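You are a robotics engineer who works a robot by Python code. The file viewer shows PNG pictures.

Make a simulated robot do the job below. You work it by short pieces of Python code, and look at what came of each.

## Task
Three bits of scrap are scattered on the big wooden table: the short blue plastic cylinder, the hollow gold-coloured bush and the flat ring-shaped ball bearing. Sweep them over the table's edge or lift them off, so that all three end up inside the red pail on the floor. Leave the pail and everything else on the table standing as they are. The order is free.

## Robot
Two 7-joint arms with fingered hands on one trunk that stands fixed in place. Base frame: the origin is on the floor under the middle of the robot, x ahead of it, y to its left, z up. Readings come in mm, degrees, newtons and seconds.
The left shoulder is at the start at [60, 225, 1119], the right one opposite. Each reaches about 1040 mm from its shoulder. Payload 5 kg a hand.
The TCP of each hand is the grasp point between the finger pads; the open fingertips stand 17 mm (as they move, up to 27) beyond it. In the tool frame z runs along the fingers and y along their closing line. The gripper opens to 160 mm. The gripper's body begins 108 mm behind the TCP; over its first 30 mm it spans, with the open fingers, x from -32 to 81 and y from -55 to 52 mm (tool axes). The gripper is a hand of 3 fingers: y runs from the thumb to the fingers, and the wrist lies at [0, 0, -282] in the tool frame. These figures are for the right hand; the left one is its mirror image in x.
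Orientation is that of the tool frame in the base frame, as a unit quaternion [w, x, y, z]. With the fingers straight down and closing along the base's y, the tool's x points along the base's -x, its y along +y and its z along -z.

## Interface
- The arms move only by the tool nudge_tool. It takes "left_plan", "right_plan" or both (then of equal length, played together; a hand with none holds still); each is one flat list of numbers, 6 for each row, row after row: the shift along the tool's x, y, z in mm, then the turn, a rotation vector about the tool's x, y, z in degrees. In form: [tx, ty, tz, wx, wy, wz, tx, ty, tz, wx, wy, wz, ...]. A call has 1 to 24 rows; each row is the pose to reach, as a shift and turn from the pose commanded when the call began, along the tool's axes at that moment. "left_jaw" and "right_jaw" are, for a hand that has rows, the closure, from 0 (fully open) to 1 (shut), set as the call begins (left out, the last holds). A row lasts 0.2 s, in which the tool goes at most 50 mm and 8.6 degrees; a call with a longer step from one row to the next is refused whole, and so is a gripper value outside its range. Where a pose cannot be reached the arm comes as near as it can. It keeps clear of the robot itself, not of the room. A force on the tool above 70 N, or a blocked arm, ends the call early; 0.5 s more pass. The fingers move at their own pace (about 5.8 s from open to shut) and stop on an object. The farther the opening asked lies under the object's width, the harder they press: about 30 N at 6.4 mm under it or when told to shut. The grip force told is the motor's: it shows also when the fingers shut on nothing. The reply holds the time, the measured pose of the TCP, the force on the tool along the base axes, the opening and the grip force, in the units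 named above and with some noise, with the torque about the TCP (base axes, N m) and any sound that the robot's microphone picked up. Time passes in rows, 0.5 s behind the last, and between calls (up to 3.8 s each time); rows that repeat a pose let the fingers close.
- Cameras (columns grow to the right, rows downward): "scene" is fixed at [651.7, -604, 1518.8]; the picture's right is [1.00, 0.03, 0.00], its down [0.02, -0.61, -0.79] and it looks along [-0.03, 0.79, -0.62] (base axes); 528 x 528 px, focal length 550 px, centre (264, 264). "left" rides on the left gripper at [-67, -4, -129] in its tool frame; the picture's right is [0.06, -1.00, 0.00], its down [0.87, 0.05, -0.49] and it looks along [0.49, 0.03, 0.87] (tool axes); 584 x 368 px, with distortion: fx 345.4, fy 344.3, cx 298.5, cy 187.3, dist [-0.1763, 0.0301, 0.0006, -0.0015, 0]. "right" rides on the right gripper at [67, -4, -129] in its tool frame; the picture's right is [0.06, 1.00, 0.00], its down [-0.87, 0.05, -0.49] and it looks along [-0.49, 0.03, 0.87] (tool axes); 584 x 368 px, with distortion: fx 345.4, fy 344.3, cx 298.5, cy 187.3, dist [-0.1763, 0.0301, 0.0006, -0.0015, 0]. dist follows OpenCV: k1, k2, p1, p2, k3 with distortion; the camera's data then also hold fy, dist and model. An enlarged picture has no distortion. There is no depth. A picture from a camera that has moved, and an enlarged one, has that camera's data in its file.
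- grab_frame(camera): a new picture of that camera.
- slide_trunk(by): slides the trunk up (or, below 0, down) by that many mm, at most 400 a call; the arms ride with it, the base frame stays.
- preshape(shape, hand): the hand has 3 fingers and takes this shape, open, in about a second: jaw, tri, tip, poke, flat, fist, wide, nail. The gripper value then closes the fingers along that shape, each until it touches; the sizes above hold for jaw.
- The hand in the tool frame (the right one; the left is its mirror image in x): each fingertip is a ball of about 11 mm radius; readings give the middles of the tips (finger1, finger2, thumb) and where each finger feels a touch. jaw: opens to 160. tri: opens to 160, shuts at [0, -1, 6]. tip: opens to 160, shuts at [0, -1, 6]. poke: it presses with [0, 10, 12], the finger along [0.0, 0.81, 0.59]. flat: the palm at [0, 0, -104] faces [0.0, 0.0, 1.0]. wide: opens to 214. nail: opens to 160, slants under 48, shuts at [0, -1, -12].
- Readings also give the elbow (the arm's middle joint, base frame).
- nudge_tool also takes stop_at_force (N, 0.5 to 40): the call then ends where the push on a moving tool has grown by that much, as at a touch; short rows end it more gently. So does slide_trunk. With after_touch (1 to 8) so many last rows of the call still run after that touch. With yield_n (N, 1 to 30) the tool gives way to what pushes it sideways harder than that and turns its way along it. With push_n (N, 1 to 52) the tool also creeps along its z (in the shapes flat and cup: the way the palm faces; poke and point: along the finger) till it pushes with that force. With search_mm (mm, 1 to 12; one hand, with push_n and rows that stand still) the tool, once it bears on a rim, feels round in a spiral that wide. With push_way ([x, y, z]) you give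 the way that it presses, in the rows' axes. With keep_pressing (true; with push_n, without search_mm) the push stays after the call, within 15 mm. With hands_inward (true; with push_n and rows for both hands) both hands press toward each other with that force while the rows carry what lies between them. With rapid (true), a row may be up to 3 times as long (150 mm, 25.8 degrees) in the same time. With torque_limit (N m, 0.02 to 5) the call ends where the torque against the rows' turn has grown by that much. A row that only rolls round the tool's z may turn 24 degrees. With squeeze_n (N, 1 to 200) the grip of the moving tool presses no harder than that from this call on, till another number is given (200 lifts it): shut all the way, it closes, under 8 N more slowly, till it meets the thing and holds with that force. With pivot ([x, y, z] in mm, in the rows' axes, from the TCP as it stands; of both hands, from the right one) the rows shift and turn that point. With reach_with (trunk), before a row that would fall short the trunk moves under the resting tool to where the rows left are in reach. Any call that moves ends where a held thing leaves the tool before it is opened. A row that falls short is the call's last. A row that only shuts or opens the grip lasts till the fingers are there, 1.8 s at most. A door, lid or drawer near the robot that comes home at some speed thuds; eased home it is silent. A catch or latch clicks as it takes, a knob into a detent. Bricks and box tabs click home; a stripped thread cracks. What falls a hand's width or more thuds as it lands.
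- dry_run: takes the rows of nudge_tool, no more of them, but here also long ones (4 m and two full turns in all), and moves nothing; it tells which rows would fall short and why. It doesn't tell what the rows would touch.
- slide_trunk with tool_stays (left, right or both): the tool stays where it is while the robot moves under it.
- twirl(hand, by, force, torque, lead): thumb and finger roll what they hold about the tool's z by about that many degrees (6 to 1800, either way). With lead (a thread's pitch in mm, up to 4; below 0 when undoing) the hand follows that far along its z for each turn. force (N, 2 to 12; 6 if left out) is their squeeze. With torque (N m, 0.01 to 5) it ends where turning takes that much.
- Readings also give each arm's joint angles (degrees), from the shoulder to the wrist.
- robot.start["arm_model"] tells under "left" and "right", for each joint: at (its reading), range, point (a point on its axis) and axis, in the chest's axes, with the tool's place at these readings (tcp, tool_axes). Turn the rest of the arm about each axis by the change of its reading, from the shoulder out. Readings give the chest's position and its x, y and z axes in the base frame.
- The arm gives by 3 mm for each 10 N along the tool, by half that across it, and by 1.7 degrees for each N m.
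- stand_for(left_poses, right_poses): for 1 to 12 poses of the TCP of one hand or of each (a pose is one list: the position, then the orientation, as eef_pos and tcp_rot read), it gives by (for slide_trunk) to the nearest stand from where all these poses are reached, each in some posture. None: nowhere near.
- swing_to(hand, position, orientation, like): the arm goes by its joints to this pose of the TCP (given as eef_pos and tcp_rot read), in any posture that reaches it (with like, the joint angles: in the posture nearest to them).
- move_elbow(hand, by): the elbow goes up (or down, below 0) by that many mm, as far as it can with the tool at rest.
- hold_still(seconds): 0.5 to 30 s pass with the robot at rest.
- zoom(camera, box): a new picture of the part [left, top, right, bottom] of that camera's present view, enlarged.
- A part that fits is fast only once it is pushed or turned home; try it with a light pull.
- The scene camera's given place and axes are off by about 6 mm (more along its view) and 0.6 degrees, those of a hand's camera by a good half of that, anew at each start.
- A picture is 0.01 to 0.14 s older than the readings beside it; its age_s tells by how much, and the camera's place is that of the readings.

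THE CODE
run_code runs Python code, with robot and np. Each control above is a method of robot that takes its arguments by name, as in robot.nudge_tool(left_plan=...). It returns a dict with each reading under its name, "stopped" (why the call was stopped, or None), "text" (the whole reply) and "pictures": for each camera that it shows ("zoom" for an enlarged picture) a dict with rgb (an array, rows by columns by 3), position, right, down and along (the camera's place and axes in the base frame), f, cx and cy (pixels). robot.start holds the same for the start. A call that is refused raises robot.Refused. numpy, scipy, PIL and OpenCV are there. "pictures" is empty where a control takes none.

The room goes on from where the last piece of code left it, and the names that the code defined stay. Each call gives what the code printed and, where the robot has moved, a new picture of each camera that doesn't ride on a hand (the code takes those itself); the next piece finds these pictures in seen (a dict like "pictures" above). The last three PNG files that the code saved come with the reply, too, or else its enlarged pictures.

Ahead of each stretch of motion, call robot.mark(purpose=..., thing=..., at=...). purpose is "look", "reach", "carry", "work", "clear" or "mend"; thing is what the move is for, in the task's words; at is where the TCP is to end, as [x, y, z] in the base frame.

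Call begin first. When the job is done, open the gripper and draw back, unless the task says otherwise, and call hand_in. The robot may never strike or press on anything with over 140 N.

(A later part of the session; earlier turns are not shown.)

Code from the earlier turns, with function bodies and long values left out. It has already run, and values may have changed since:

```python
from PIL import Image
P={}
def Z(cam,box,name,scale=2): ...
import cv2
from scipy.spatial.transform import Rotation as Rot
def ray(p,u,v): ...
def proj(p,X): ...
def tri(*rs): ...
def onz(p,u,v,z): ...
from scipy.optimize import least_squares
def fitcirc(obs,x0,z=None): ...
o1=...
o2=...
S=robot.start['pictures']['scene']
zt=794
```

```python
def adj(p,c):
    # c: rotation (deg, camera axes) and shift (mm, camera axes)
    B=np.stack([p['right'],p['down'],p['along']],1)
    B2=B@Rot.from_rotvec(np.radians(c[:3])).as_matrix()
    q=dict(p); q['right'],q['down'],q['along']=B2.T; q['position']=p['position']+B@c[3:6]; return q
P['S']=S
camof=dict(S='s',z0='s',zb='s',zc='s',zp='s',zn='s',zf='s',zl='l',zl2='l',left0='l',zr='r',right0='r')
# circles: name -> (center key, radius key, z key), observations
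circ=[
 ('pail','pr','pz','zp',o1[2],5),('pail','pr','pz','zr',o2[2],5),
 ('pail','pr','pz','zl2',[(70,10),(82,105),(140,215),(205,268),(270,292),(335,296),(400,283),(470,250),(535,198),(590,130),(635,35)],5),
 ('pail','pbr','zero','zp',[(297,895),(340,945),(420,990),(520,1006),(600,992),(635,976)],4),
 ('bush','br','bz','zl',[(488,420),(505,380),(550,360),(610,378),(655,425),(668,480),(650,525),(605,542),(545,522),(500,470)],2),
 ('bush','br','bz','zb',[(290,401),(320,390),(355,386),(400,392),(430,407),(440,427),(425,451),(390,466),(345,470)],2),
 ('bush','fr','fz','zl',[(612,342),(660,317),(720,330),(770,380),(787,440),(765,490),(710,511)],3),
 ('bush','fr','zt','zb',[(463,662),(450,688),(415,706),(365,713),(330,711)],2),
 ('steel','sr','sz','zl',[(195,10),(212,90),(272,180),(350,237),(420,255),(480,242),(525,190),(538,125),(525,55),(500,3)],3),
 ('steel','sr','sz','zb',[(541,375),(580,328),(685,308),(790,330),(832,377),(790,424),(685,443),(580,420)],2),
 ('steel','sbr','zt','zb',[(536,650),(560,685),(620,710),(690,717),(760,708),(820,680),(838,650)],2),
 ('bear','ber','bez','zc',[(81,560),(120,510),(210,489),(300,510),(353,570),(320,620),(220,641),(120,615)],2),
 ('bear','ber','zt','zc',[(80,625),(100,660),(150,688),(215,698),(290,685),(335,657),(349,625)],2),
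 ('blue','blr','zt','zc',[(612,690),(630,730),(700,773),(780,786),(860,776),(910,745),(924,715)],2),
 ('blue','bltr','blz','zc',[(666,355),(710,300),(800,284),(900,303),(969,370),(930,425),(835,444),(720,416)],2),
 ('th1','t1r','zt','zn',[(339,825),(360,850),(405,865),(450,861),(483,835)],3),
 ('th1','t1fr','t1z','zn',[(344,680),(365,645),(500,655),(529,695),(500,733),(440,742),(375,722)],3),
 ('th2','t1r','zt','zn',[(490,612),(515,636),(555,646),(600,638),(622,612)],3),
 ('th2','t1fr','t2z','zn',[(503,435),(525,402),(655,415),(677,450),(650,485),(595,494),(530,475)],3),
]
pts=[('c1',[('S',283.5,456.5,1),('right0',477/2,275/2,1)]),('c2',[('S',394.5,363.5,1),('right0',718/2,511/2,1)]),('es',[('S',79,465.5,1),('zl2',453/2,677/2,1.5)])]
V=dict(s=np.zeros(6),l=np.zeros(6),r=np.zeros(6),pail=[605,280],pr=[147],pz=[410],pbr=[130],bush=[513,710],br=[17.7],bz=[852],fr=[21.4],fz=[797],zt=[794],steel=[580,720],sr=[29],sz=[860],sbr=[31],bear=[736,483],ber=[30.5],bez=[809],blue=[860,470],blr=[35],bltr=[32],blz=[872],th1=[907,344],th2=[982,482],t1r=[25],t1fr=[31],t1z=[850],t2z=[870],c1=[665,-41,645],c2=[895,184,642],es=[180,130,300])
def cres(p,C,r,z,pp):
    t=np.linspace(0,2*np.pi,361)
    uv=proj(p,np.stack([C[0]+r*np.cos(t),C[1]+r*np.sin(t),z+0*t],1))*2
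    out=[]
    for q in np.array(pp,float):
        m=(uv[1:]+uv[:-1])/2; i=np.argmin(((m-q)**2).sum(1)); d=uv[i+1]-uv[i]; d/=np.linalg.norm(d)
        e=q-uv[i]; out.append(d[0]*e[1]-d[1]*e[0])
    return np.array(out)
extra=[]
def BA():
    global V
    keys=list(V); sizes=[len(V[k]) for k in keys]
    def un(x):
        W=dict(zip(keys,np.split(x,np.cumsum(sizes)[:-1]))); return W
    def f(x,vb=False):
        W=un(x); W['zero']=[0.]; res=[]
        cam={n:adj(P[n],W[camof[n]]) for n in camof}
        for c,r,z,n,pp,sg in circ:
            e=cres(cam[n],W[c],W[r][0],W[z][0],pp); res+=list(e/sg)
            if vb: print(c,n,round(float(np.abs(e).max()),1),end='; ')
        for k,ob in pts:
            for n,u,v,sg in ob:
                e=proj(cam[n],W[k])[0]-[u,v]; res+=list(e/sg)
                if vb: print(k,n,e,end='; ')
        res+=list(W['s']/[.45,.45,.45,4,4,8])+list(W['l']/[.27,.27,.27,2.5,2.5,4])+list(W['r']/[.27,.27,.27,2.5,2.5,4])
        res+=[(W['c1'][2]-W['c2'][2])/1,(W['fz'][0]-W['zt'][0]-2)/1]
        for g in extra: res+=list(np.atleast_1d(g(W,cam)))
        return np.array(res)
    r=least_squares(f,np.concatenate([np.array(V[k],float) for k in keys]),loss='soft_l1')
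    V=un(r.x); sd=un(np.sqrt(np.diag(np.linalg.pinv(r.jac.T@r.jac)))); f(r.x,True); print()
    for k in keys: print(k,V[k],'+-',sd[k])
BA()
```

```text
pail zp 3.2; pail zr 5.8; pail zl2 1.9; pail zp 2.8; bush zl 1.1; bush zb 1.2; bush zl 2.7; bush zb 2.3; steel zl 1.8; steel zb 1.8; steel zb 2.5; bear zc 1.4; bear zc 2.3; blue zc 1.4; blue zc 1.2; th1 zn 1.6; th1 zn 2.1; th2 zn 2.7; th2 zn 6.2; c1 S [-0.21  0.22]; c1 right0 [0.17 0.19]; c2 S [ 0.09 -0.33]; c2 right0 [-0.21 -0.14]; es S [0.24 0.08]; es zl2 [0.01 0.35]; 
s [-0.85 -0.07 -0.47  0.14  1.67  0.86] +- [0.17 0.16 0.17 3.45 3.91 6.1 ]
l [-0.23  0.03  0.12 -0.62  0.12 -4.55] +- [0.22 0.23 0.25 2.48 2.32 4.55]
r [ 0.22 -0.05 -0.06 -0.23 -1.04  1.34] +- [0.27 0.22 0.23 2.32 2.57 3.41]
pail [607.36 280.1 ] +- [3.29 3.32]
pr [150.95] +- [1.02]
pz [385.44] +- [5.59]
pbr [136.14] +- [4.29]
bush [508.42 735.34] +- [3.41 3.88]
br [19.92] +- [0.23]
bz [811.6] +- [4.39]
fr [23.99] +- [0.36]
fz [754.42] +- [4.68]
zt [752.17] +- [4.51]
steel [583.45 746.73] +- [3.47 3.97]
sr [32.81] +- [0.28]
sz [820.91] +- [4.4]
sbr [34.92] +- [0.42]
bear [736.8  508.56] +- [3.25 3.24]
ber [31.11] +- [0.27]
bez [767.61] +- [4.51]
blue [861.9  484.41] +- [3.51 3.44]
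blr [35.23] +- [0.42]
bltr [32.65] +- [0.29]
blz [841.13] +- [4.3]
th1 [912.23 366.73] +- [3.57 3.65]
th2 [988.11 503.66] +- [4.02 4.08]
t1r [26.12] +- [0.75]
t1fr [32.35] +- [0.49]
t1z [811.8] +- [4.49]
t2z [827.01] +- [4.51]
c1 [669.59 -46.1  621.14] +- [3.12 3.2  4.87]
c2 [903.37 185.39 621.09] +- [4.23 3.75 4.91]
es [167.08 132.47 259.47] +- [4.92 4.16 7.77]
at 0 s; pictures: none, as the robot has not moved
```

```python
from scipy.spatial.transform import Slerp
def q2R(q): return Rot.from_quat([q[1],q[2],q[3],q[0]])
def R2q(R): x,y,z,w=R.as_quat(); return [float(w),float(x),float(y),float(z)]
Rdown=q2R([0,0,1,0])
def ori(az,tilt=0): # fingers lean forward along azimuth az
    return Rot.from_euler('z',az,degrees=True)*Rot.from_euler('y',-tilt,degrees=True)*Rdown
cmd=dict(p=np.array(robot.start['left_eef_pos'],float),R=q2R(robot.start['left_tcp_rot']))
def path(wps,p0=None,R0=None,vmax=46,wmax=7.5,blend=40,acc=16):
    # wps: list of (pos,Rot); corners rounded, speed ramps up and down; returns absolute poses per row
    p0=cmd['p'] if p0 is None else np.array(p0,float); R0=cmd['R'] if R0 is None else R0
    k=vmax/wmax
    X=[np.r_[p0,0,0,0]]+[np.r_[np.array(p,float),np.degrees((R*R0.inv()).as_rotvec())*k] for p,R in wps]
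    D=[X[0]]
    for i in range(1,len(X)-1):
        a,b,c=X[i-1],X[i],X[i+1]; la,lc=np.linalg.norm(b-a),np.linalg.norm(c-b)
        bl=blend[i-1] if np.ndim(blend) else blend
        s=b+(a-b)*min(bl/la,.5); e=b+(c-b)*min(bl/lc,.5)
        for t in np.linspace(0,1,12): D.append((1-t)**2*s+2*t*(1-t)*b+t*t*e)
    D.append(X[-1]); D=np.array(D); d=np.diff(D,axis=0)
    L=np.r_[0,np.cumsum(np.maximum(np.linalg.norm(d[:,:3],axis=1),np.linalg.norm(d[:,3:],axis=1))+1e-9)]
    n=1
    while True:
        v=np.minimum(vmax,acc*np.minimum(np.arange(1,n+1),np.arange(n,0,-1))-acc*.3)
        if v.sum()>=L[-1]: break
        n+=1
    s=np.cumsum(v)/v.sum()*L[-1]
    Y=np.stack([np.interp(s,L,D[:,j]) for j in range(6)],1)
    return [(y[:3],Rot.from_rotvec(np.radians(y[3:]/k))*R0) for y in Y]
def rows(poses):
    out=[]
    for p,R in poses:
        out+=list(cmd['R'].inv().apply(np.array(p,float)-cmd['p']))+list(np.degrees((cmd['R'].inv()*R).as_rotvec()))
    return [float(x) for x in out]
def show(r):
    print('t',r['time'],'stopped',r['stopped'])
    for k in ['left_eef_pos','left_tcp_rot','left_contact_force','left_gripper_width','left_gripper_force','left_fingertips','left_joint angles','left_elbow','chest position']: print(' ',k,r.get(k))
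    for l in r['text'].split('\n'):
        if not l.startswith(('left_eef','left_tcp','left_contact','left_gripper','left_fingertips','left_joint','left_elbow','right_','chest','time','trunk','left_shape','left_moment')): print('  >',l)
def go(poses,**kw):
    r=robot.nudge_tool(left_plan=rows(poses),**kw)
    if r['stopped'] is None and 'push_n' not in kw: cmd['p'],cmd['R']=np.array(poses[-1][0],float),poses[-1][1]
    else: cmd['p'],cmd['R']=np.array(r['left_eef_pos'],float),q2R(r['left_tcp_rot'])
    show(r); print('  cmd',cmd['p']); return r
def dry(poses): print(robot.dry_run(left_plan=rows(poses))['text'])
def A(n): return adj(P[n],V[camof[n]])
zt=V['zt'][0]
for n,(p,u,v,z) in dict(edge1=('zb',240/2,838/2,zt),edge2=('zc',0,745/2,zt),edge3=('zc',505/2,1054/2,zt),edge4=('S',527,377,zt),corner=('S',122,133,zt),edgeL=('zl',1168/2,250/2,zt),edgeL2=('zl',832/2,742/2,zt),
   rollerF=('zc',252/2,413/2,zt),rollerR=('zc',520/2,277/2,zt),rollerL=('zb',915/2,735/2,zt),pen=('zl',630/2,642/2,zt+4),file=('zb',620/2,275/2,zt+11),angle=('zb',562/2,130/2,zt),divbase=('zn',432/2,493/2,zt),filetipL=('zl',248/2,727/2,zt+11),filetipS=('zb',170/2,295/2,zt+11)).items():
    print(n,onz(A(p),u,v,z))
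dry([([508,735,890],ori(9)),([508,735,795],ori(9)),([508,735,880],ori(9)),([607,285,850],ori(9)),([607,285,500],ori(9,10)),([607,285,400],ori(9,10)),([607,285,340],ori(9,10))])
dry([([607,285,900],ori(9,10)),([800,460,930],ori(22,35)),([862,484,812],ori(22,35)),([737,508,870],ori(22,0)),([737,508,778],ori(22,0))])
```

```text
edge1 [488.55 655.02 752.17]
edge2 [687.38 456.67 752.17]
edge3 [792.93 350.95 752.17]
edge4 [1096.85   48.09  752.17]
corner [146.37 980.73 752.17]
edgeL [538.82 604.84 752.17]
edgeL2 [418.91 725.09 752.17]
rollerF [749.2  597.47 752.17]
rollerR [819.09 664.16 752.17]
rollerL [637.22 707.31 752.17]
pen [452.04 771.12 756.17]
file [558.39 911.24 763.17]
angle [ 536.88 1016.64  752.17]
divbase [953.01 582.8  752.17]
filetipL [437.17 882.47 763.17]
filetipS [446.98 894.55 763.17]
every row is in reach
left fingertips at the last pose, as now bent (base frame): [[610.0, 377.0, 337.0], [581.0, 373.0, 332.0], [624.0, 194.0, 336.0]]
every row is in reach
left fingertips at the last pose, as now bent (base frame): [[718.0, 598.0, 772.0], [690.0, 587.0, 773.0], [773.0, 423.0, 773.0]]
at 0 s; pictures: scene
```

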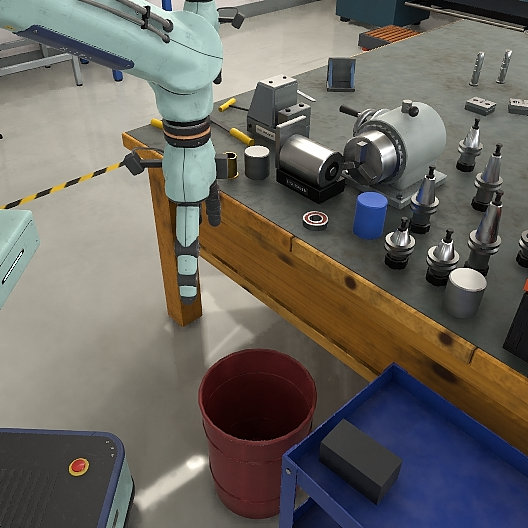

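```python
def snap(name,cam='left'):
    p=robot.grab_frame(camera=cam)['pictures'][cam]; P[name]=p; camof[name]=cam[0]
    Image.fromarray(p['rgb']).resize((1168,736),Image.LANCZOS).save(name+'.png'); return p
robot.mark(purpose='reach',thing='hollow gold-coloured bush',at=[508,735,797])
ps=path([([505,715,985],ori(8)),([508,735,895],ori(9))],blend=70,vmax=36,acc=12)
print(len(ps))
r=go(ps,left_jaw=0.53)
snap('left1')
```

```text
12
t 2.9 stopped None
  left_eef_pos [509.3, 735.6, 895.1]
  left_tcp_rot [-0.001, -0.079, 0.997, -0.003]
  left_contact_force [-0.2, 0.0, -0.7]
  left_gripper_width 75.2
  left_gripper_force 0.1
  left_fingertips [[-14.9, 47.3, 7.1], [15.1, 47.1, 6.6], [-0.5, -50.6, 4.9]]
  left_joint angles [41.2, 40.9, -8.7, 63.6, -28.8, 72.3, 35.1]
  left_elbow [275.7, 505.1, 1312.8]
  chest position [-0.5, 0.7, 1119.7]
  > left joints allow a turn about the tool's z of: [220.0, -210.0]
  cmd [508. 735. 895.]
at 3 s; pictures: scene, left1.png
```

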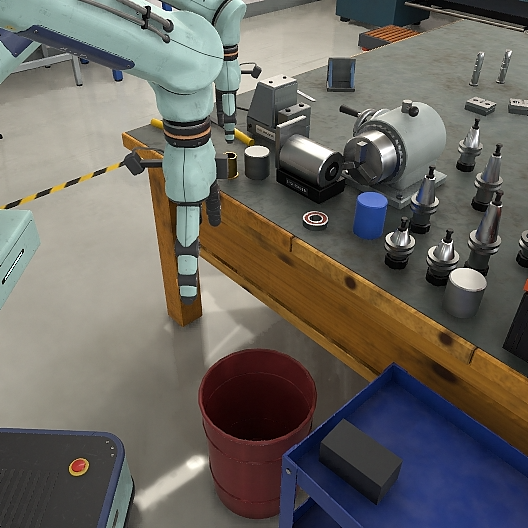

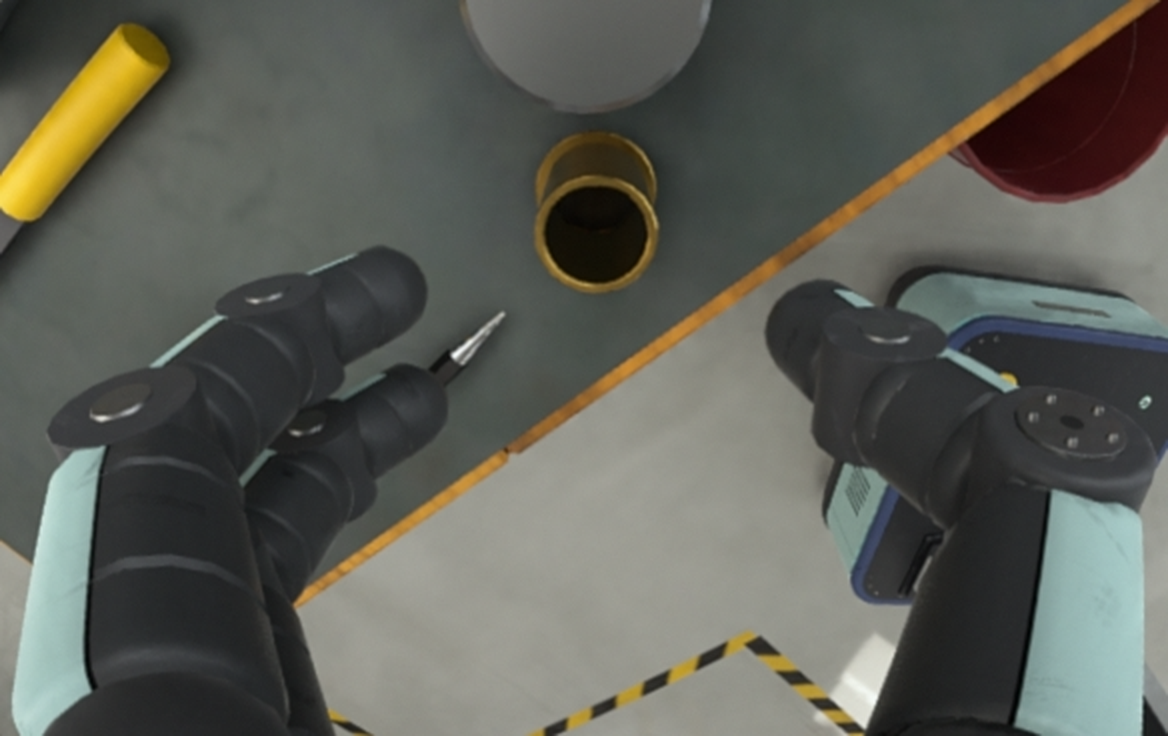

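```python
circ+=[('bush','br','bz','left1',[(535,232),(552,190),(597,175),(642,190),(659,232),(640,276),(596,293),(552,275)],2),
       ('bush','fr','fz','left1',[(536,185),(552,150),(596,131),(641,149),(657,186)],2)]
V['pen']=[452,771,756]
pts+=[('pen',[('zl',630/2,642/2,1.5),('left1',504/2,313/2,1)])]
BA()
```

```text
pail zp 3.1; pail zr 5.9; pail zl2 2.5; pail zp 2.9; bush zl 1.4; bush zb 1.1; bush zl 2.9; bush zb 2.5; steel zl 2.4; steel zb 1.8; steel zb 2.7; bear zc 1.4; bear zc 2.3; blue zc 1.4; blue zc 1.2; th1 zn 1.6; th1 zn 2.1; th2 zn 2.7; th2 zn 6.3; bush left1 2.4; bush left1 1.0; c1 S [-0.26  0.21]; c1 right0 [0.16 0.24]; c2 S [ 0.07 -0.25]; c2 right0 [-0.16 -0.12]; es S [0.3 0.1]; es zl2 [0.01 0.43]; pen zl [ 0.07 -0.2 ]; pen left1 [-0.07  0.13]; 
s [-0.81 -0.11 -0.52  0.01  1.1   2.7 ] +- [0.16 0.15 0.16 3.44 3.64 5.91]
l [-0.31  0.02 -0.    0.47 -0.23 -3.46] +- [0.16 0.18 0.12 2.27 2.27 4.13]
r [ 0.23  0.02 -0.06  0.2  -1.    1.02] +- [0.26 0.21 0.23 2.29 2.54 3.31]
pail [606.52 281.09] +- [3.   2.99]
pr [150.68] +- [0.89]
pz [387.21] +- [4.65]
pbr [134.69] +- [3.74]
bush [507.56 732.75] +- [2.68 2.24]
br [19.84] +- [0.14]
bz [814.25] +- [3.55]
fr [23.79] +- [0.25]
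fz [757.61] +- [3.7]
zt [755.01] +- [3.58]
steel [582.19 744.11] +- [2.78 2.32]
sr [32.66] +- [0.2]
sz [823.54] +- [3.59]
sbr [34.76] +- [0.4]
bear [735.27 506.87] +- [2.66 2.42]
ber [31.] +- [0.24]
bez [770.4] +- [3.61]
blue [859.94 482.93] +- [2.85 2.79]
blr [35.1] +- [0.4]
bltr [32.54] +- [0.27]
blz [843.63] +- [3.54]
th1 [910.18 365.66] +- [2.97 3.29]
th2 [985.69 502.3 ] +- [3.26 3.52]
t1r [26.03] +- [0.74]
t1fr [32.24] +- [0.47]
t1z [814.4] +- [3.71]
t2z [829.56] +- [3.77]
c1 [668.86 -44.8  622.61] +- [2.97 3.06 4.42]
c2 [902.   186.4  622.58] +- [3.93 3.59 4.46]
es [167.37 133.2  261.47] +- [4.56 3.75 6.76]
pen [452.19 766.89 761.58] +- [2.75 2.38 4.23]
at 3 s; pictures: none, as the robot has not moved
```

```python
ps=path([([506.8,732.8,794],ori(9))],vmax=28,acc=10)
r=go(ps,left_jaw=0.61)
if r['stopped'] is None:
    r=go([ps[-1]],left_jaw=1.0,squeeze_n=15)
snap('left2')
```

```text
t 4.6 stopped None
  left_eef_pos [507.2, 734.2, 795.3]
  left_tcp_rot [-0.001, -0.079, 0.997, 0.0]
  left_contact_force [-1.7, 2.5, 0.7]
  left_gripper_width 63.7
  left_gripper_force 0.0
  left_fingertips [[-13.8, 42.0, 6.0], [15.6, 45.2, 6.0], [0.0, -42.3, 4.7]]
  left_joint angles [44.2, 48.5, -6.8, 64.9, -26.8, 61.1, 39.8]
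  left_elbow [291.2, 524.5, 1260.9]
  chest position [-0.5, 0.8, 1120.1]
  > left_touch: [[-8.6, 32.8, 5.7], [11.9, 38.0, 7.0], -]
  > left joints allow a turn about the tool's z of: [230.0, -190.0]
  cmd [506.8 732.8 794. ]
t 7.7 stopped None
  left_eef_pos [508.6, 732.2, 794.2]
  left_tcp_rot [-0.001, -0.078, 0.997, 0.0]
  left_contact_force [0.0, -0.4, 0.5]
  left_gripper_width 32.2
  left_gripper_force 10.9
  left_fingertips [[-14.6, 39.1, 6.0], [15.7, 44.3, 5.9], [-0.3, -11.4, 4.5]]
  left_joint angles [44.0, 48.5, -6.9, 65.1, -26.8, 60.9, 40.1]
  left_elbow [294.2, 521.3, 1264.4]
  chest position [-0.3, 0.8, 1120.0]
  > left_mean force: [-0.18, 0.23, 0.1]
  > left_touch: [[-10.0, 32.1, 5.8], [12.0, 36.1, 5.4], [2.9, -1.5, 4.3]]
  > left joints allow a turn about the tool's z of: [230.0, -190.0]
  cmd [506.8 732.8 794. ]
at 8 s; pictures: scene, left2.png
```

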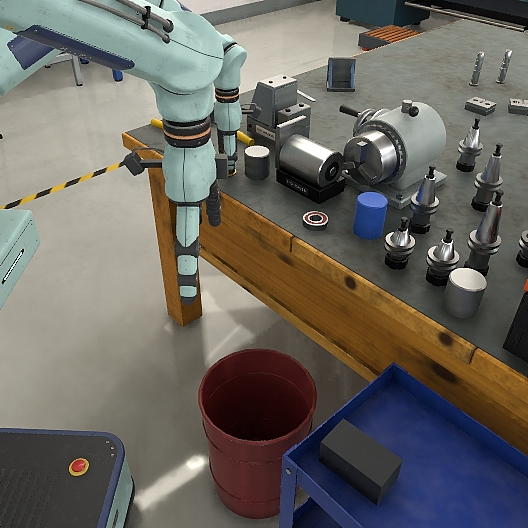

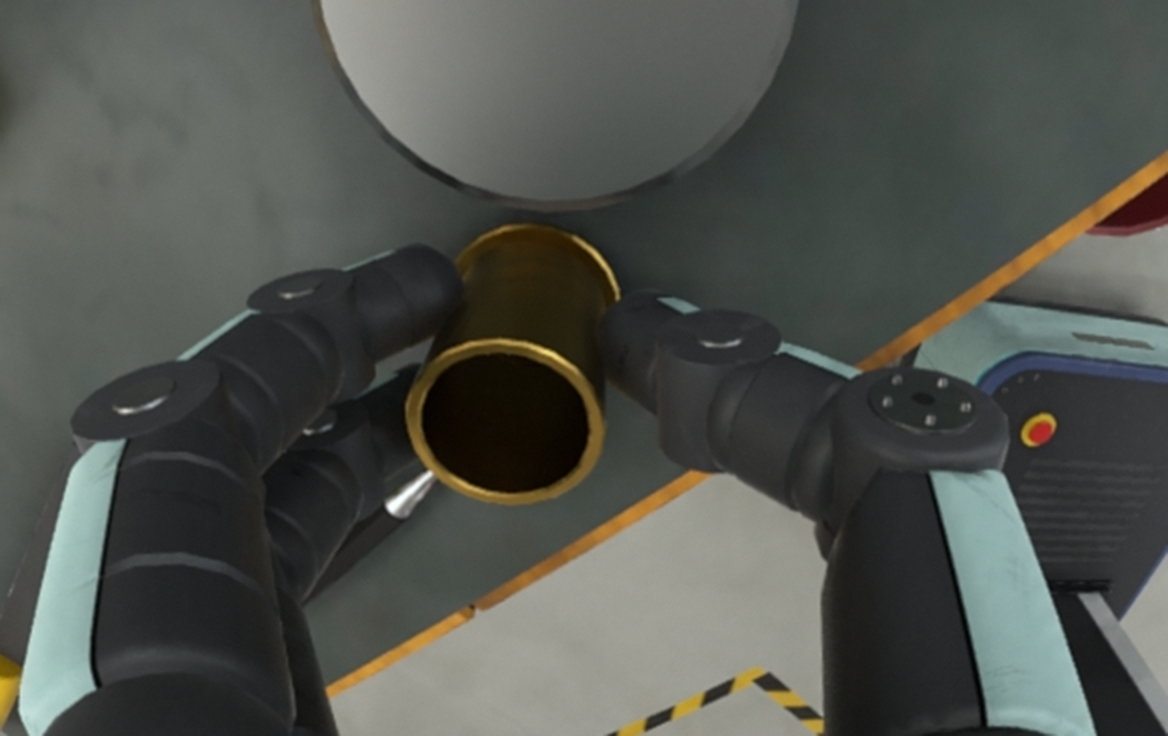

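```python
print('pen predicted',proj(A('left2'),V['pen'])*2,'steel near edge',proj(A('left2'),[V['steel'][0]-32.3,V['steel'][1]-5,V['sz'][0]])*2)
robot.mark(purpose='carry',thing='hollow gold-coloured bush',at=[610,278,320])
ps=path([([507,733,890],ori(9)),([607,285,870],ori(9,3)),([610,278,320],ori(9,12))],blend=[45,170],vmax=49,acc=22)
print(len(ps)); dry(ps[:24])
for p,R in ps: print(p)
```

```text
pen predicted [[459.56 452.92]] steel near edge [[572.21 192.12]]
23
every row is in reach
left fingertips at the last pose, as now bent (base frame): [[621.0, 319.0, 318.0], [591.0, 319.0, 312.0], [614.0, 267.0, 317.0]]
[506.83 732.83 809.27]
[506.92 732.85 846.35]
[512.02 710.47 885.33]
[522.54 663.37 886.89]
[533.12 616.   884.78]
[543.69 568.64 882.66]
[554.26 521.27 880.55]
[564.84 473.9  878.43]
[575.39 426.61 875.16]
[585.69 380.57 864.13]
[595.01 339.09 841.2 ]
[602.08 307.79 805.17]
[606.17 290.   760.36]
[607.74 283.52 712.35]
[608.12 282.38 663.8 ]
[608.39 281.76 615.22]
[608.65 281.14 566.64]
[608.92 280.52 518.07]
[609.18 279.9  469.49]
[609.45 279.28 420.92]
[609.71 278.67 372.34]
[609.92 278.19 335.27]
[610. 278. 320.]
at 8 s; pictures: scene
```

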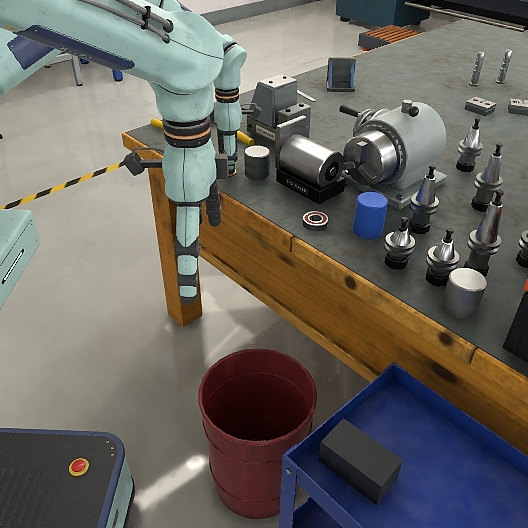

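```python
r=go(ps)
snap('left3')
```

```text
t 12.9 stopped None
  left_eef_pos [609.6, 276.1, 319.2]
  left_tcp_rot [0.104, -0.077, 0.992, 0.008]
  left_contact_force [-0.5, 0.0, -2.1]
  left_gripper_width 29.8
  left_gripper_force 14.8
  left_fingertips [[-15.6, 38.3, 5.7], [15.7, 44.3, 5.9], [-0.9, -10.4, 4.4]]
  left_joint angles [14.8, 110.4, -18.3, 48.5, -29.6, 7.0, 116.4]
  left_elbow [409.2, 264.2, 917.5]
  chest position [0.3, 0.9, 1120.9]
  > left_touch: [[-10.0, 32.5, 5.8], [12.3, 35.4, 5.4], [3.0, -0.7, 4.1]]
  > left joints allow a turn about the tool's z of: [320.0, -140.0]
  cmd [610. 278. 320.]
at 13 s; pictures: scene, left3.png
```

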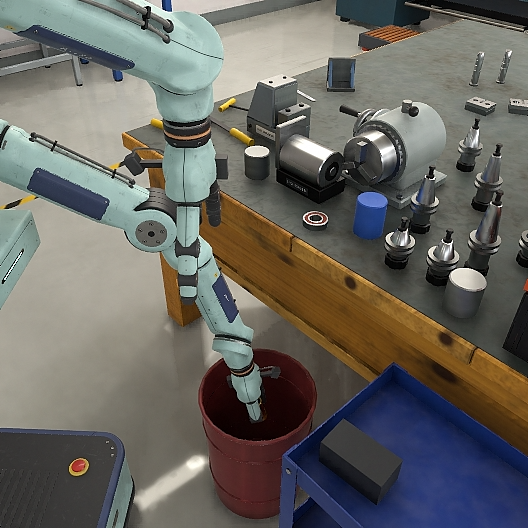

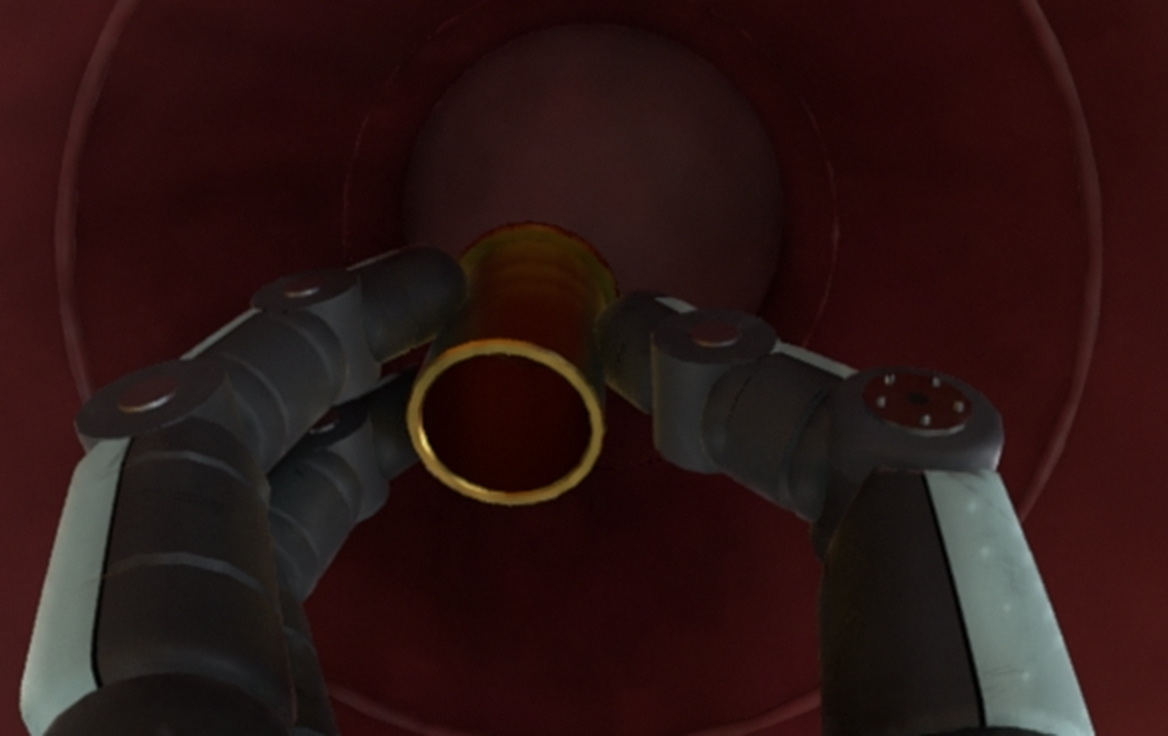

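```python
robot.mark(purpose='clear',thing='hollow gold-coloured bush',at=[610,278,320])
r=go([(cmd['p'],cmd['R'])],left_jaw=0.35)
p=snap('left4')
Image.fromarray((255*(p['rgb']/255.)**0.6).astype(np.uint8)).resize((1168,736),Image.LANCZOS).save('left4.png')
```

```text
t 15.1 stopped None
  left_eef_pos [610.0, 276.3, 319.1]
  left_tcp_rot [0.104, -0.077, 0.992, 0.008]
  left_contact_force [-0.1, -0.3, 0.7]
  left_gripper_width 124.8
  left_gripper_force 0.0
  left_fingertips [[-15.5, 73.0, 7.5], [15.0, 78.7, 7.1], [0.0, -64.0, 4.9]]
  left_joint angles [14.7, 110.5, -18.5, 48.3, -29.5, 7.1, 116.5]
  left_elbow [405.8, 261.1, 920.9]
  chest position [0.2, 0.9, 1120.9]
  > left_mean force: [0.02, 0.03, -0.67]
  > left joints allow a turn about the tool's z of: [320.0, -140.0]
  > heard: thud
  cmd [610. 278. 320.]
at 15 s; pictures: scene, left4.png
```

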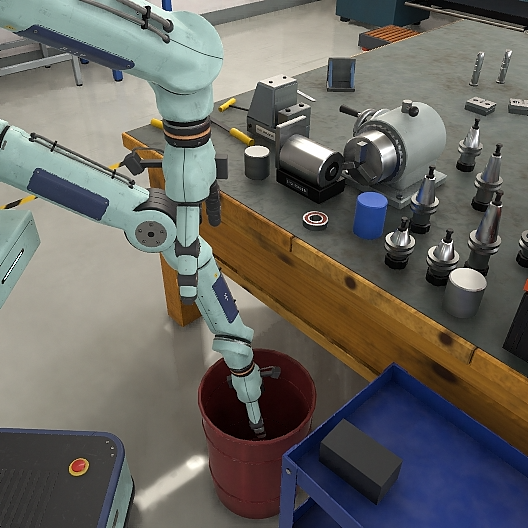

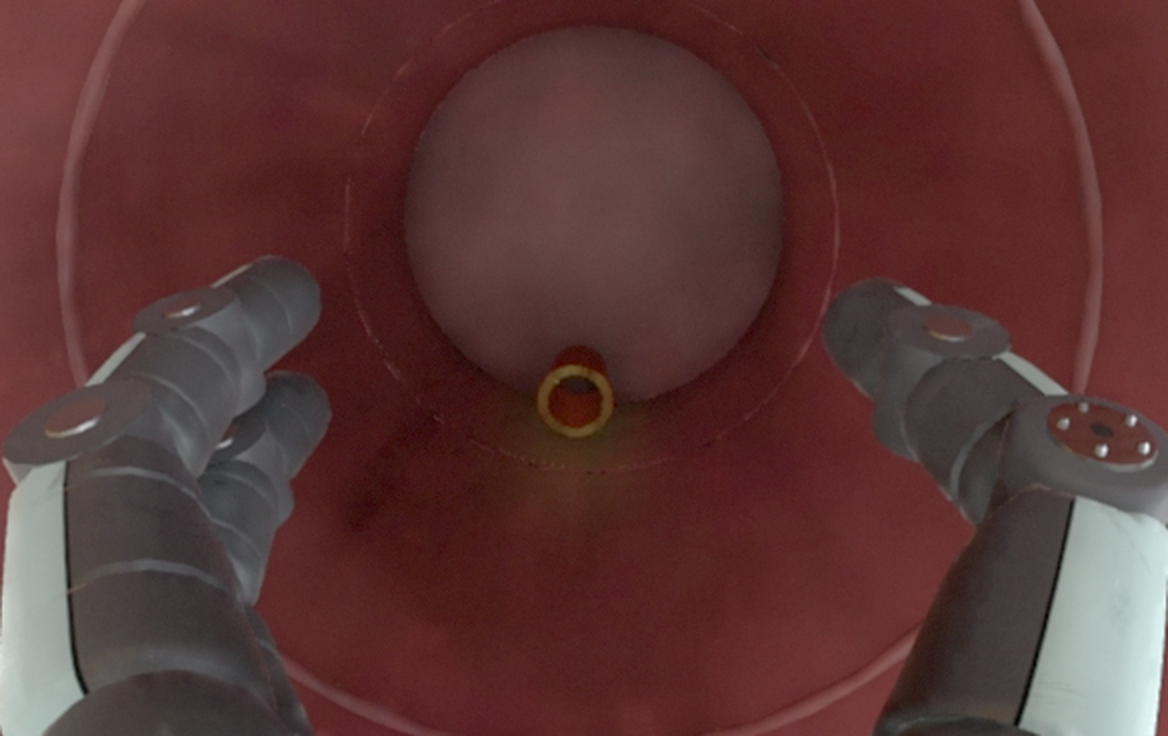

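```python
for z in [840,860,880]: print('chuck',onz(A('zn'),160/2,215/2,z))
Rb=ori(27,28); gb=np.array([860,483,812.]); pre=gb-Rb.apply([0,0,105])
robot.mark(purpose='reach',thing='short blue plastic cylinder',at=[860,483,812])
ps=path([([612,290,620],ori(12,14)),([650,350,925],ori(22,24)),(pre,Rb)],blend=[100,100],vmax=48,acc=18)
print(len(ps),pre)
t=robot.dry_run(left_plan=rows(ps))['text']; print(t)
if t.startswith('every'):
    r=go(ps,left_jaw=0.33)
    snap('left5')
```

```text
chuck [837.31 652.3  840.  ]
chuck [831.82 615.19 860.  ]
chuck [826.33 578.08 880.  ]
19 [816.08 460.62 904.71]
every row is in reach
left fingertips at the last pose, as now bent (base frame): [[799.0, 533.0, 906.0], [773.0, 525.0, 892.0], [849.0, 405.0, 901.0]]
t 19.4 stopped None
  left_eef_pos [817.5, 460.1, 904.1]
  left_tcp_rot [0.233, -0.225, 0.944, 0.057]
  left_contact_force [-0.3, 0.3, 0.8]
  left_gripper_width 107.8
  left_gripper_force 0.2
  left_fingertips [[-14.5, 64.2, 6.1], [14.7, 63.9, 7.4], [-0.2, -64.9, 5.4]]
  left_joint angles [1.5, 51.4, -22.2, 69.6, -23.9, 34.0, 104.0]
  left_elbow [398.1, 325.5, 1322.2]
  chest position [-0.1, 0.2, 1119.4]
  > left joints allow a turn about the tool's z of: [300.0, -130.0]
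  cmd [816.08 460.62 904.71]
at 19 s; pictures: scene, left5.png
```

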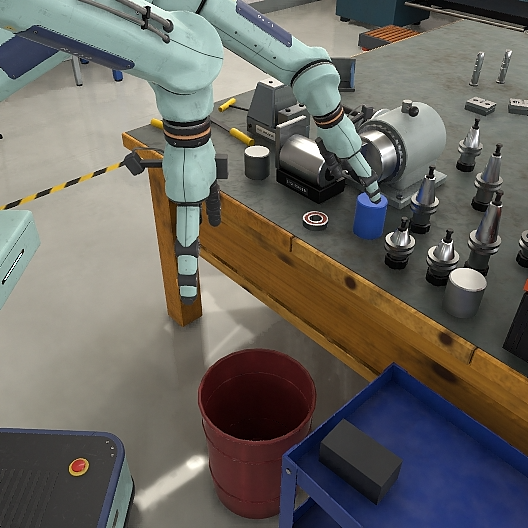

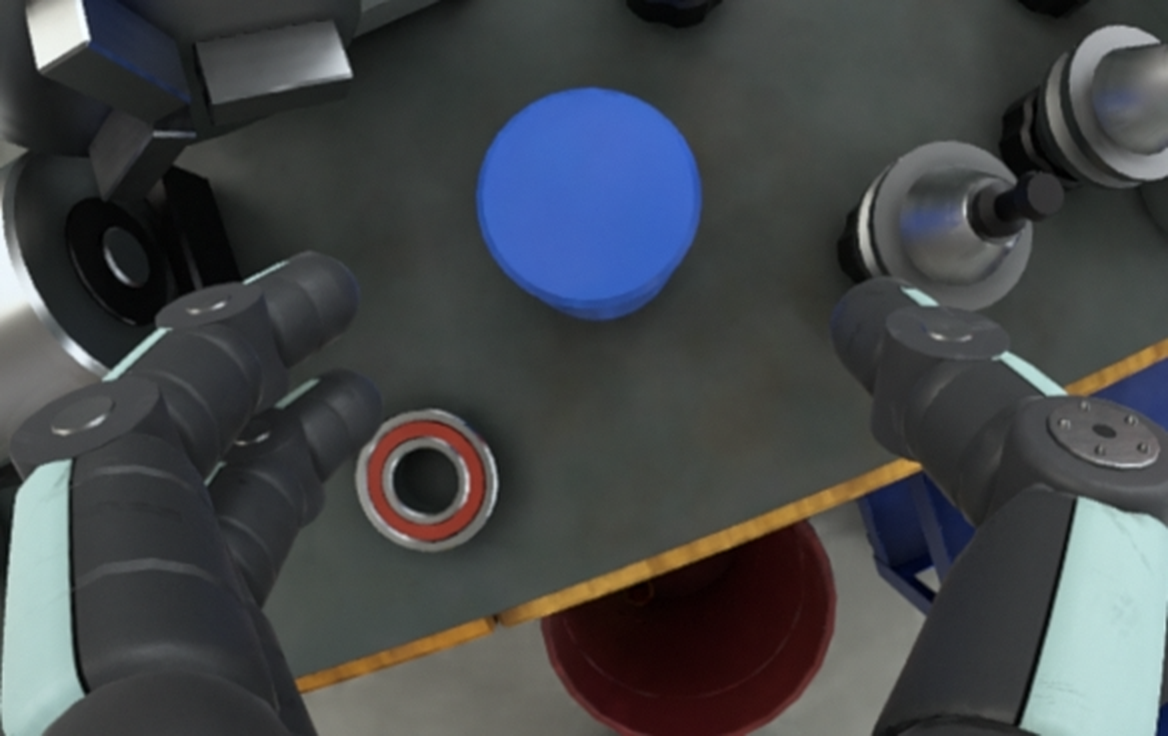

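```python
circ+=[('blue','blr','blz2','left5',[(476,200),(510,120),(590,87),(668,119),(702,198),(670,270),(590,308),(510,278)],2.5),
       ('bear','ber','bez','left5',[(356,480),(377,429),(428,409),(478,430),(498,480),(477,531),(427,551),(377,531)],2),
       ('th1','t1fr','t1z','left5',[(871,222),(893,165),(945,141),(1000,162),(1032,235),(1005,295)],3)]
V['blz2']=[841.]; extra.append(lambda W,cam:(W['blz'][0]-W['blz2'][0]-2.5)/0.5)
V['jaw']=[850,600,850]; pts+=[('jaw',[('zn',256/2,307/2,1.5),('left5',353/2,77/2,1.5)])]
V['t1top']=[910,366,880]; pts+=[('t1top',[('zn',462/2,548/2,1.5),('left5',1043/2,195/2,1.5)])]
V['rR']=[819,664,790]; pts+=[('rR',[('zc',531/2,143/2,2),('left5',208/2,180/2,1.5)])]
BA()
```

```text
pail zp 3.1; pail zr 5.8; pail zl2 2.5; pail zp 3.9; bush zl 1.5; bush zb 1.4; bush zl 2.3; bush zb 2.3; steel zl 1.8; steel zb 1.7; steel zb 2.3; bear zc 1.3; bear zc 2.2; blue zc 1.8; blue zc 1.3; th1 zn 4.2; th1 zn 1.3; th2 zn 3.0; th2 zn 6.9; bush left1 2.5; bush left1 0.9; blue left5 2.1; bear left5 1.8; th1 left5 2.0; c1 S [-0.12  0.2 ]; c1 right0 [0.16 0.11]; c2 S [ 0.11 -0.42]; c2 right0 [-0.27 -0.18]; es S [0.32 0.11]; es zl2 [0.01 0.46]; pen zl [ 0.08 -0.22]; pen left1 [-0.07  0.14]; jaw zn [-0.44  0.02]; jaw left5 [ 0.16 -0.33]; t1top zn [-0.16  0.06]; t1top left5 [ 0.07 -0.13]; rR zc [5.66 0.67]; rR left5 [-1.69  3.41]; 
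s [-0.72  0.03 -0.36 -1.33  2.55  4.49] +- [0.16 0.14 0.11 3.42 3.63 3.84]
l [-0.43 -0.01  0.02  0.52 -2.91 -6.76] +- [0.14 0.17 0.11 2.11 2.04 2.65]
r [ 0.16  0.04  0.01  0.35 -0.92  1.62] +- [0.22 0.21 0.23 2.3  2.39 3.38]
pail [607.75 281.25] +- [2.46 2.86]
pr [150.28] +- [0.74]
pz [389.16] +- [4.48]
pbr [132.65] +- [3.67]
bush [510.69 733.13] +- [1.85 1.98]
br [19.9] +- [0.13]
bz [815.08] +- [3.04]
fr [23.82] +- [0.24]
fz [758.41] +- [3.25]
zt [755.89] +- [3.22]
steel [585.41 744.46] +- [1.82 2.05]
sr [32.67] +- [0.18]
sz [824.22] +- [3.07]
sbr [34.79] +- [0.36]
bear [737.36 506.23] +- [1.8  2.17]
ber [30.98] +- [0.2]
bez [771.15] +- [3.28]
blue [861.67 481.83] +- [1.96 2.24]
blr [35.15] +- [0.29]
bltr [32.51] +- [0.25]
blz [844.1] +- [3.01]
th1 [910.76 361.33] +- [2.15 2.3 ]
th2 [987.01 499.18] +- [2.3  2.85]
t1r [25.07] +- [0.7]
t1fr [31.87] +- [0.35]
t1z [816.99] +- [2.98]
t2z [830.77] +- [3.28]
c1 [669.14 -44.22 623.24] +- [2.61 2.98 4.15]
c2 [902.58 186.24 623.18] +- [3.23 3.43 4.19]
es [169.92 134.33 265.93] +- [3.67 3.7  6.32]
pen [455.11 767.41 762.43] +- [2.11 2.13 3.73]
blz2 [841.59] +- [3.05]
jaw [867.91 565.93 847.71] +- [2.19 3.04 3.78]
t1top [910.18 361.6  874.24] +- [2.14 2.4  2.96]
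rR [816.1  621.   816.81] +- [3.76 5.76 4.83]
at 19 s; pictures: none, as the robot has not moved
```

```python
Rb=ori(31,28); gb=np.array([858.0,480.5,816.])
ps=path([(gb,Rb)],vmax=16,acc=7)
r=go(ps)
snap('left6')
if r['stopped'] is None and 'left_touch' not in r['text']:
    r=go([ps[-1]],left_jaw=1.0,squeeze_n=20)
    snap('left7')
```

```text
t 21.7 stopped None
  left_eef_pos [859.8, 480.6, 816.7]
  left_tcp_rot [0.232, -0.26, 0.935, 0.065]
  left_contact_force [0.1, 0.3, 0.0]
  left_gripper_width 107.8
  left_gripper_force 0.0
  left_fingertips [[-14.5, 64.2, 6.1], [14.7, 63.9, 7.4], [-0.2, -64.9, 5.4]]
  left_joint angles [6.7, 66.3, -22.6, 51.8, -21.4, 36.8, 105.4]
  left_elbow [438.5, 325.4, 1220.2]
  chest position [-0.2, 0.4, 1119.4]
  > left joints allow a turn about the tool's z of: [290.0, -110.0]
  cmd [858.  480.5 816. ]
t 25.0 stopped None
  left_eef_pos [858.9, 480.6, 816.6]
  left_tcp_rot [0.231, -0.26, 0.935, 0.065]
  left_contact_force [0.0, -1.2, 0.3]
  left_gripper_width 61.4
  left_gripper_force 20.4
  left_fingertips [[-15.3, 40.9, 6.4], [15.0, 42.1, 5.8], [-0.4, -41.5, 4.5]]
  left_joint angles [6.7, 66.1, -22.6, 52.1, -21.4, 36.7, 105.4]
  left_elbow [440.9, 324.9, 1220.7]
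  chest position [0.2, 0.4, 1119.3]
  > left_mean force: [0.28, -0.03, -0.05]
  > left_touch: [[-11.7, 34.1, 4.0], [13.0, 34.5, 6.9], [-0.9, -32.7, 4.4]]
  > left joints allow a turn about the tool's z of: [290.0, -110.0]
  cmd [858.  480.5 816. ]
at 25 s; pictures: scene, left6.png, left7.png
```

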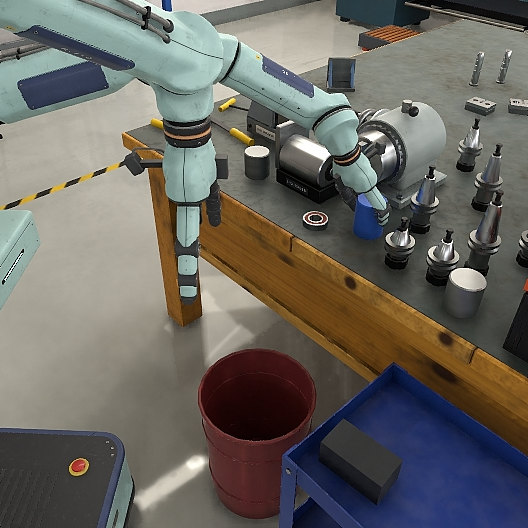

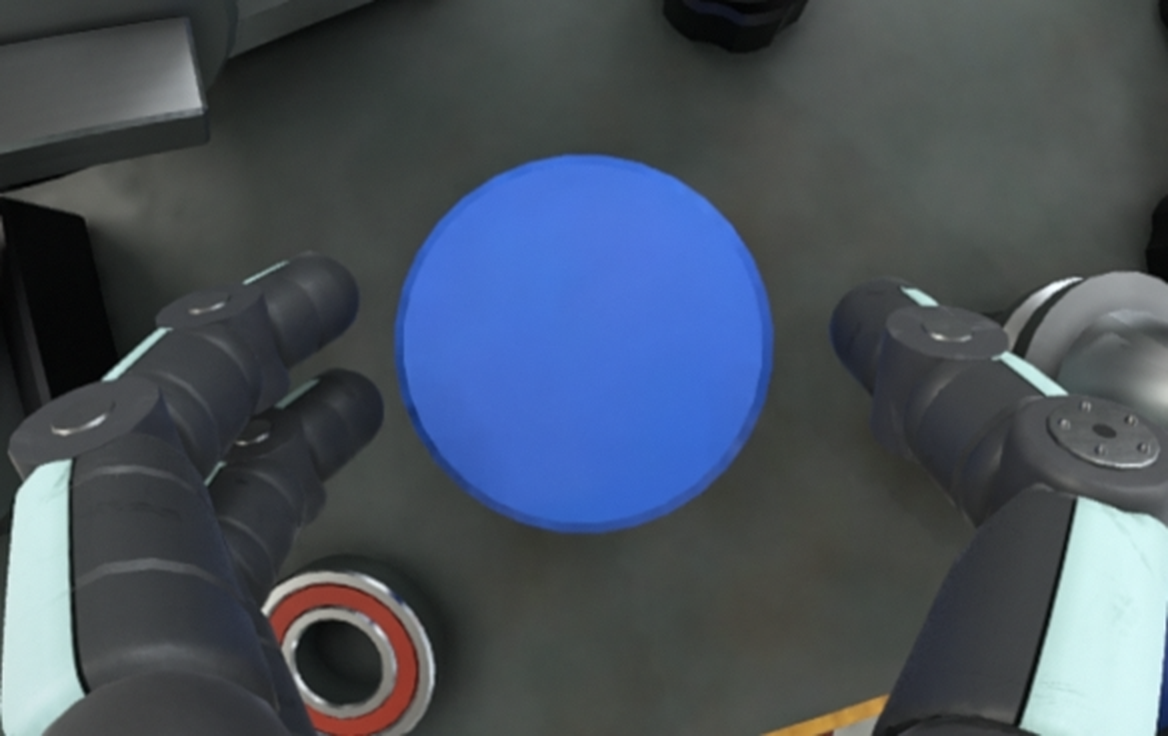

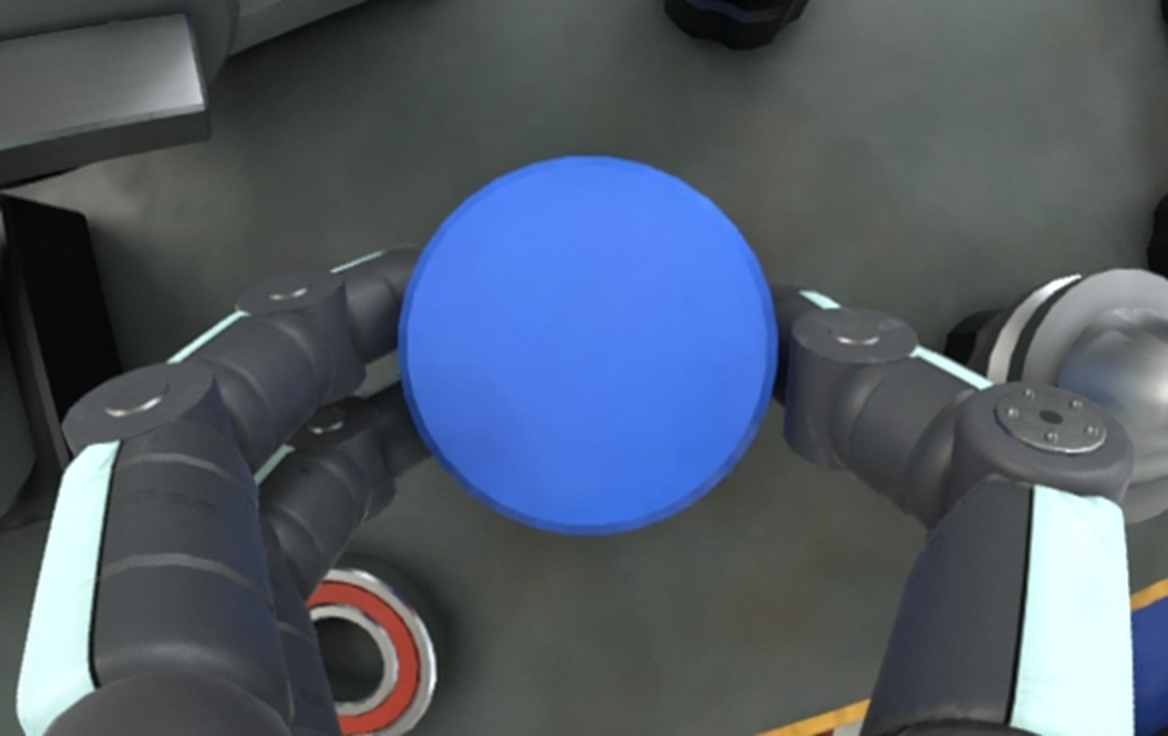

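```python
robot.mark(purpose='carry',thing='short blue plastic cylinder',at=[620,286,315])
ps=path([([838,468,895],ori(31,28)),([612,288,885],ori(22,25)),([620,286,315],ori(15,22))],blend=[45,140],vmax=48,acc=18)
t=robot.dry_run(left_plan=rows(ps))['text']; print(len(ps),t)
if t.startswith('every'):
    r=go(ps)
    snap('left8')
```

```text
21 every row is in reach
left fingertips at the last pose, as now bent (base frame): [[626.0, 330.0, 316.0], [599.0, 323.0, 304.0], [634.0, 246.0, 311.0]]
t 31.4 stopped None
  left_eef_pos [620.7, 287.7, 317.4]
  left_tcp_rot [0.189, -0.128, 0.973, 0.025]
  left_contact_force [0.3, -0.3, -4.3]
  left_gripper_width 61.1
  left_gripper_force 20.2
  left_fingertips [[-15.3, 40.9, 6.4], [15.0, 42.1, 5.8], [-0.4, -41.5, 4.5]]
  left_joint angles [14.1, 111.4, -19.6, 53.0, 30.4, -12.6, 73.7]
  left_elbow [405.7, 254.4, 916.8]
  chest position [0.7, 0.5, 1119.4]
  > left_touch: [[-12.4, 33.5, 3.8], [13.3, 34.9, 7.0], [-0.9, -32.6, 5.0]]
  > left joints allow a turn about the tool's z of: [330.0, -170.0]
  cmd [620. 286. 315.]
at 31 s; pictures: scene, left8.png
```

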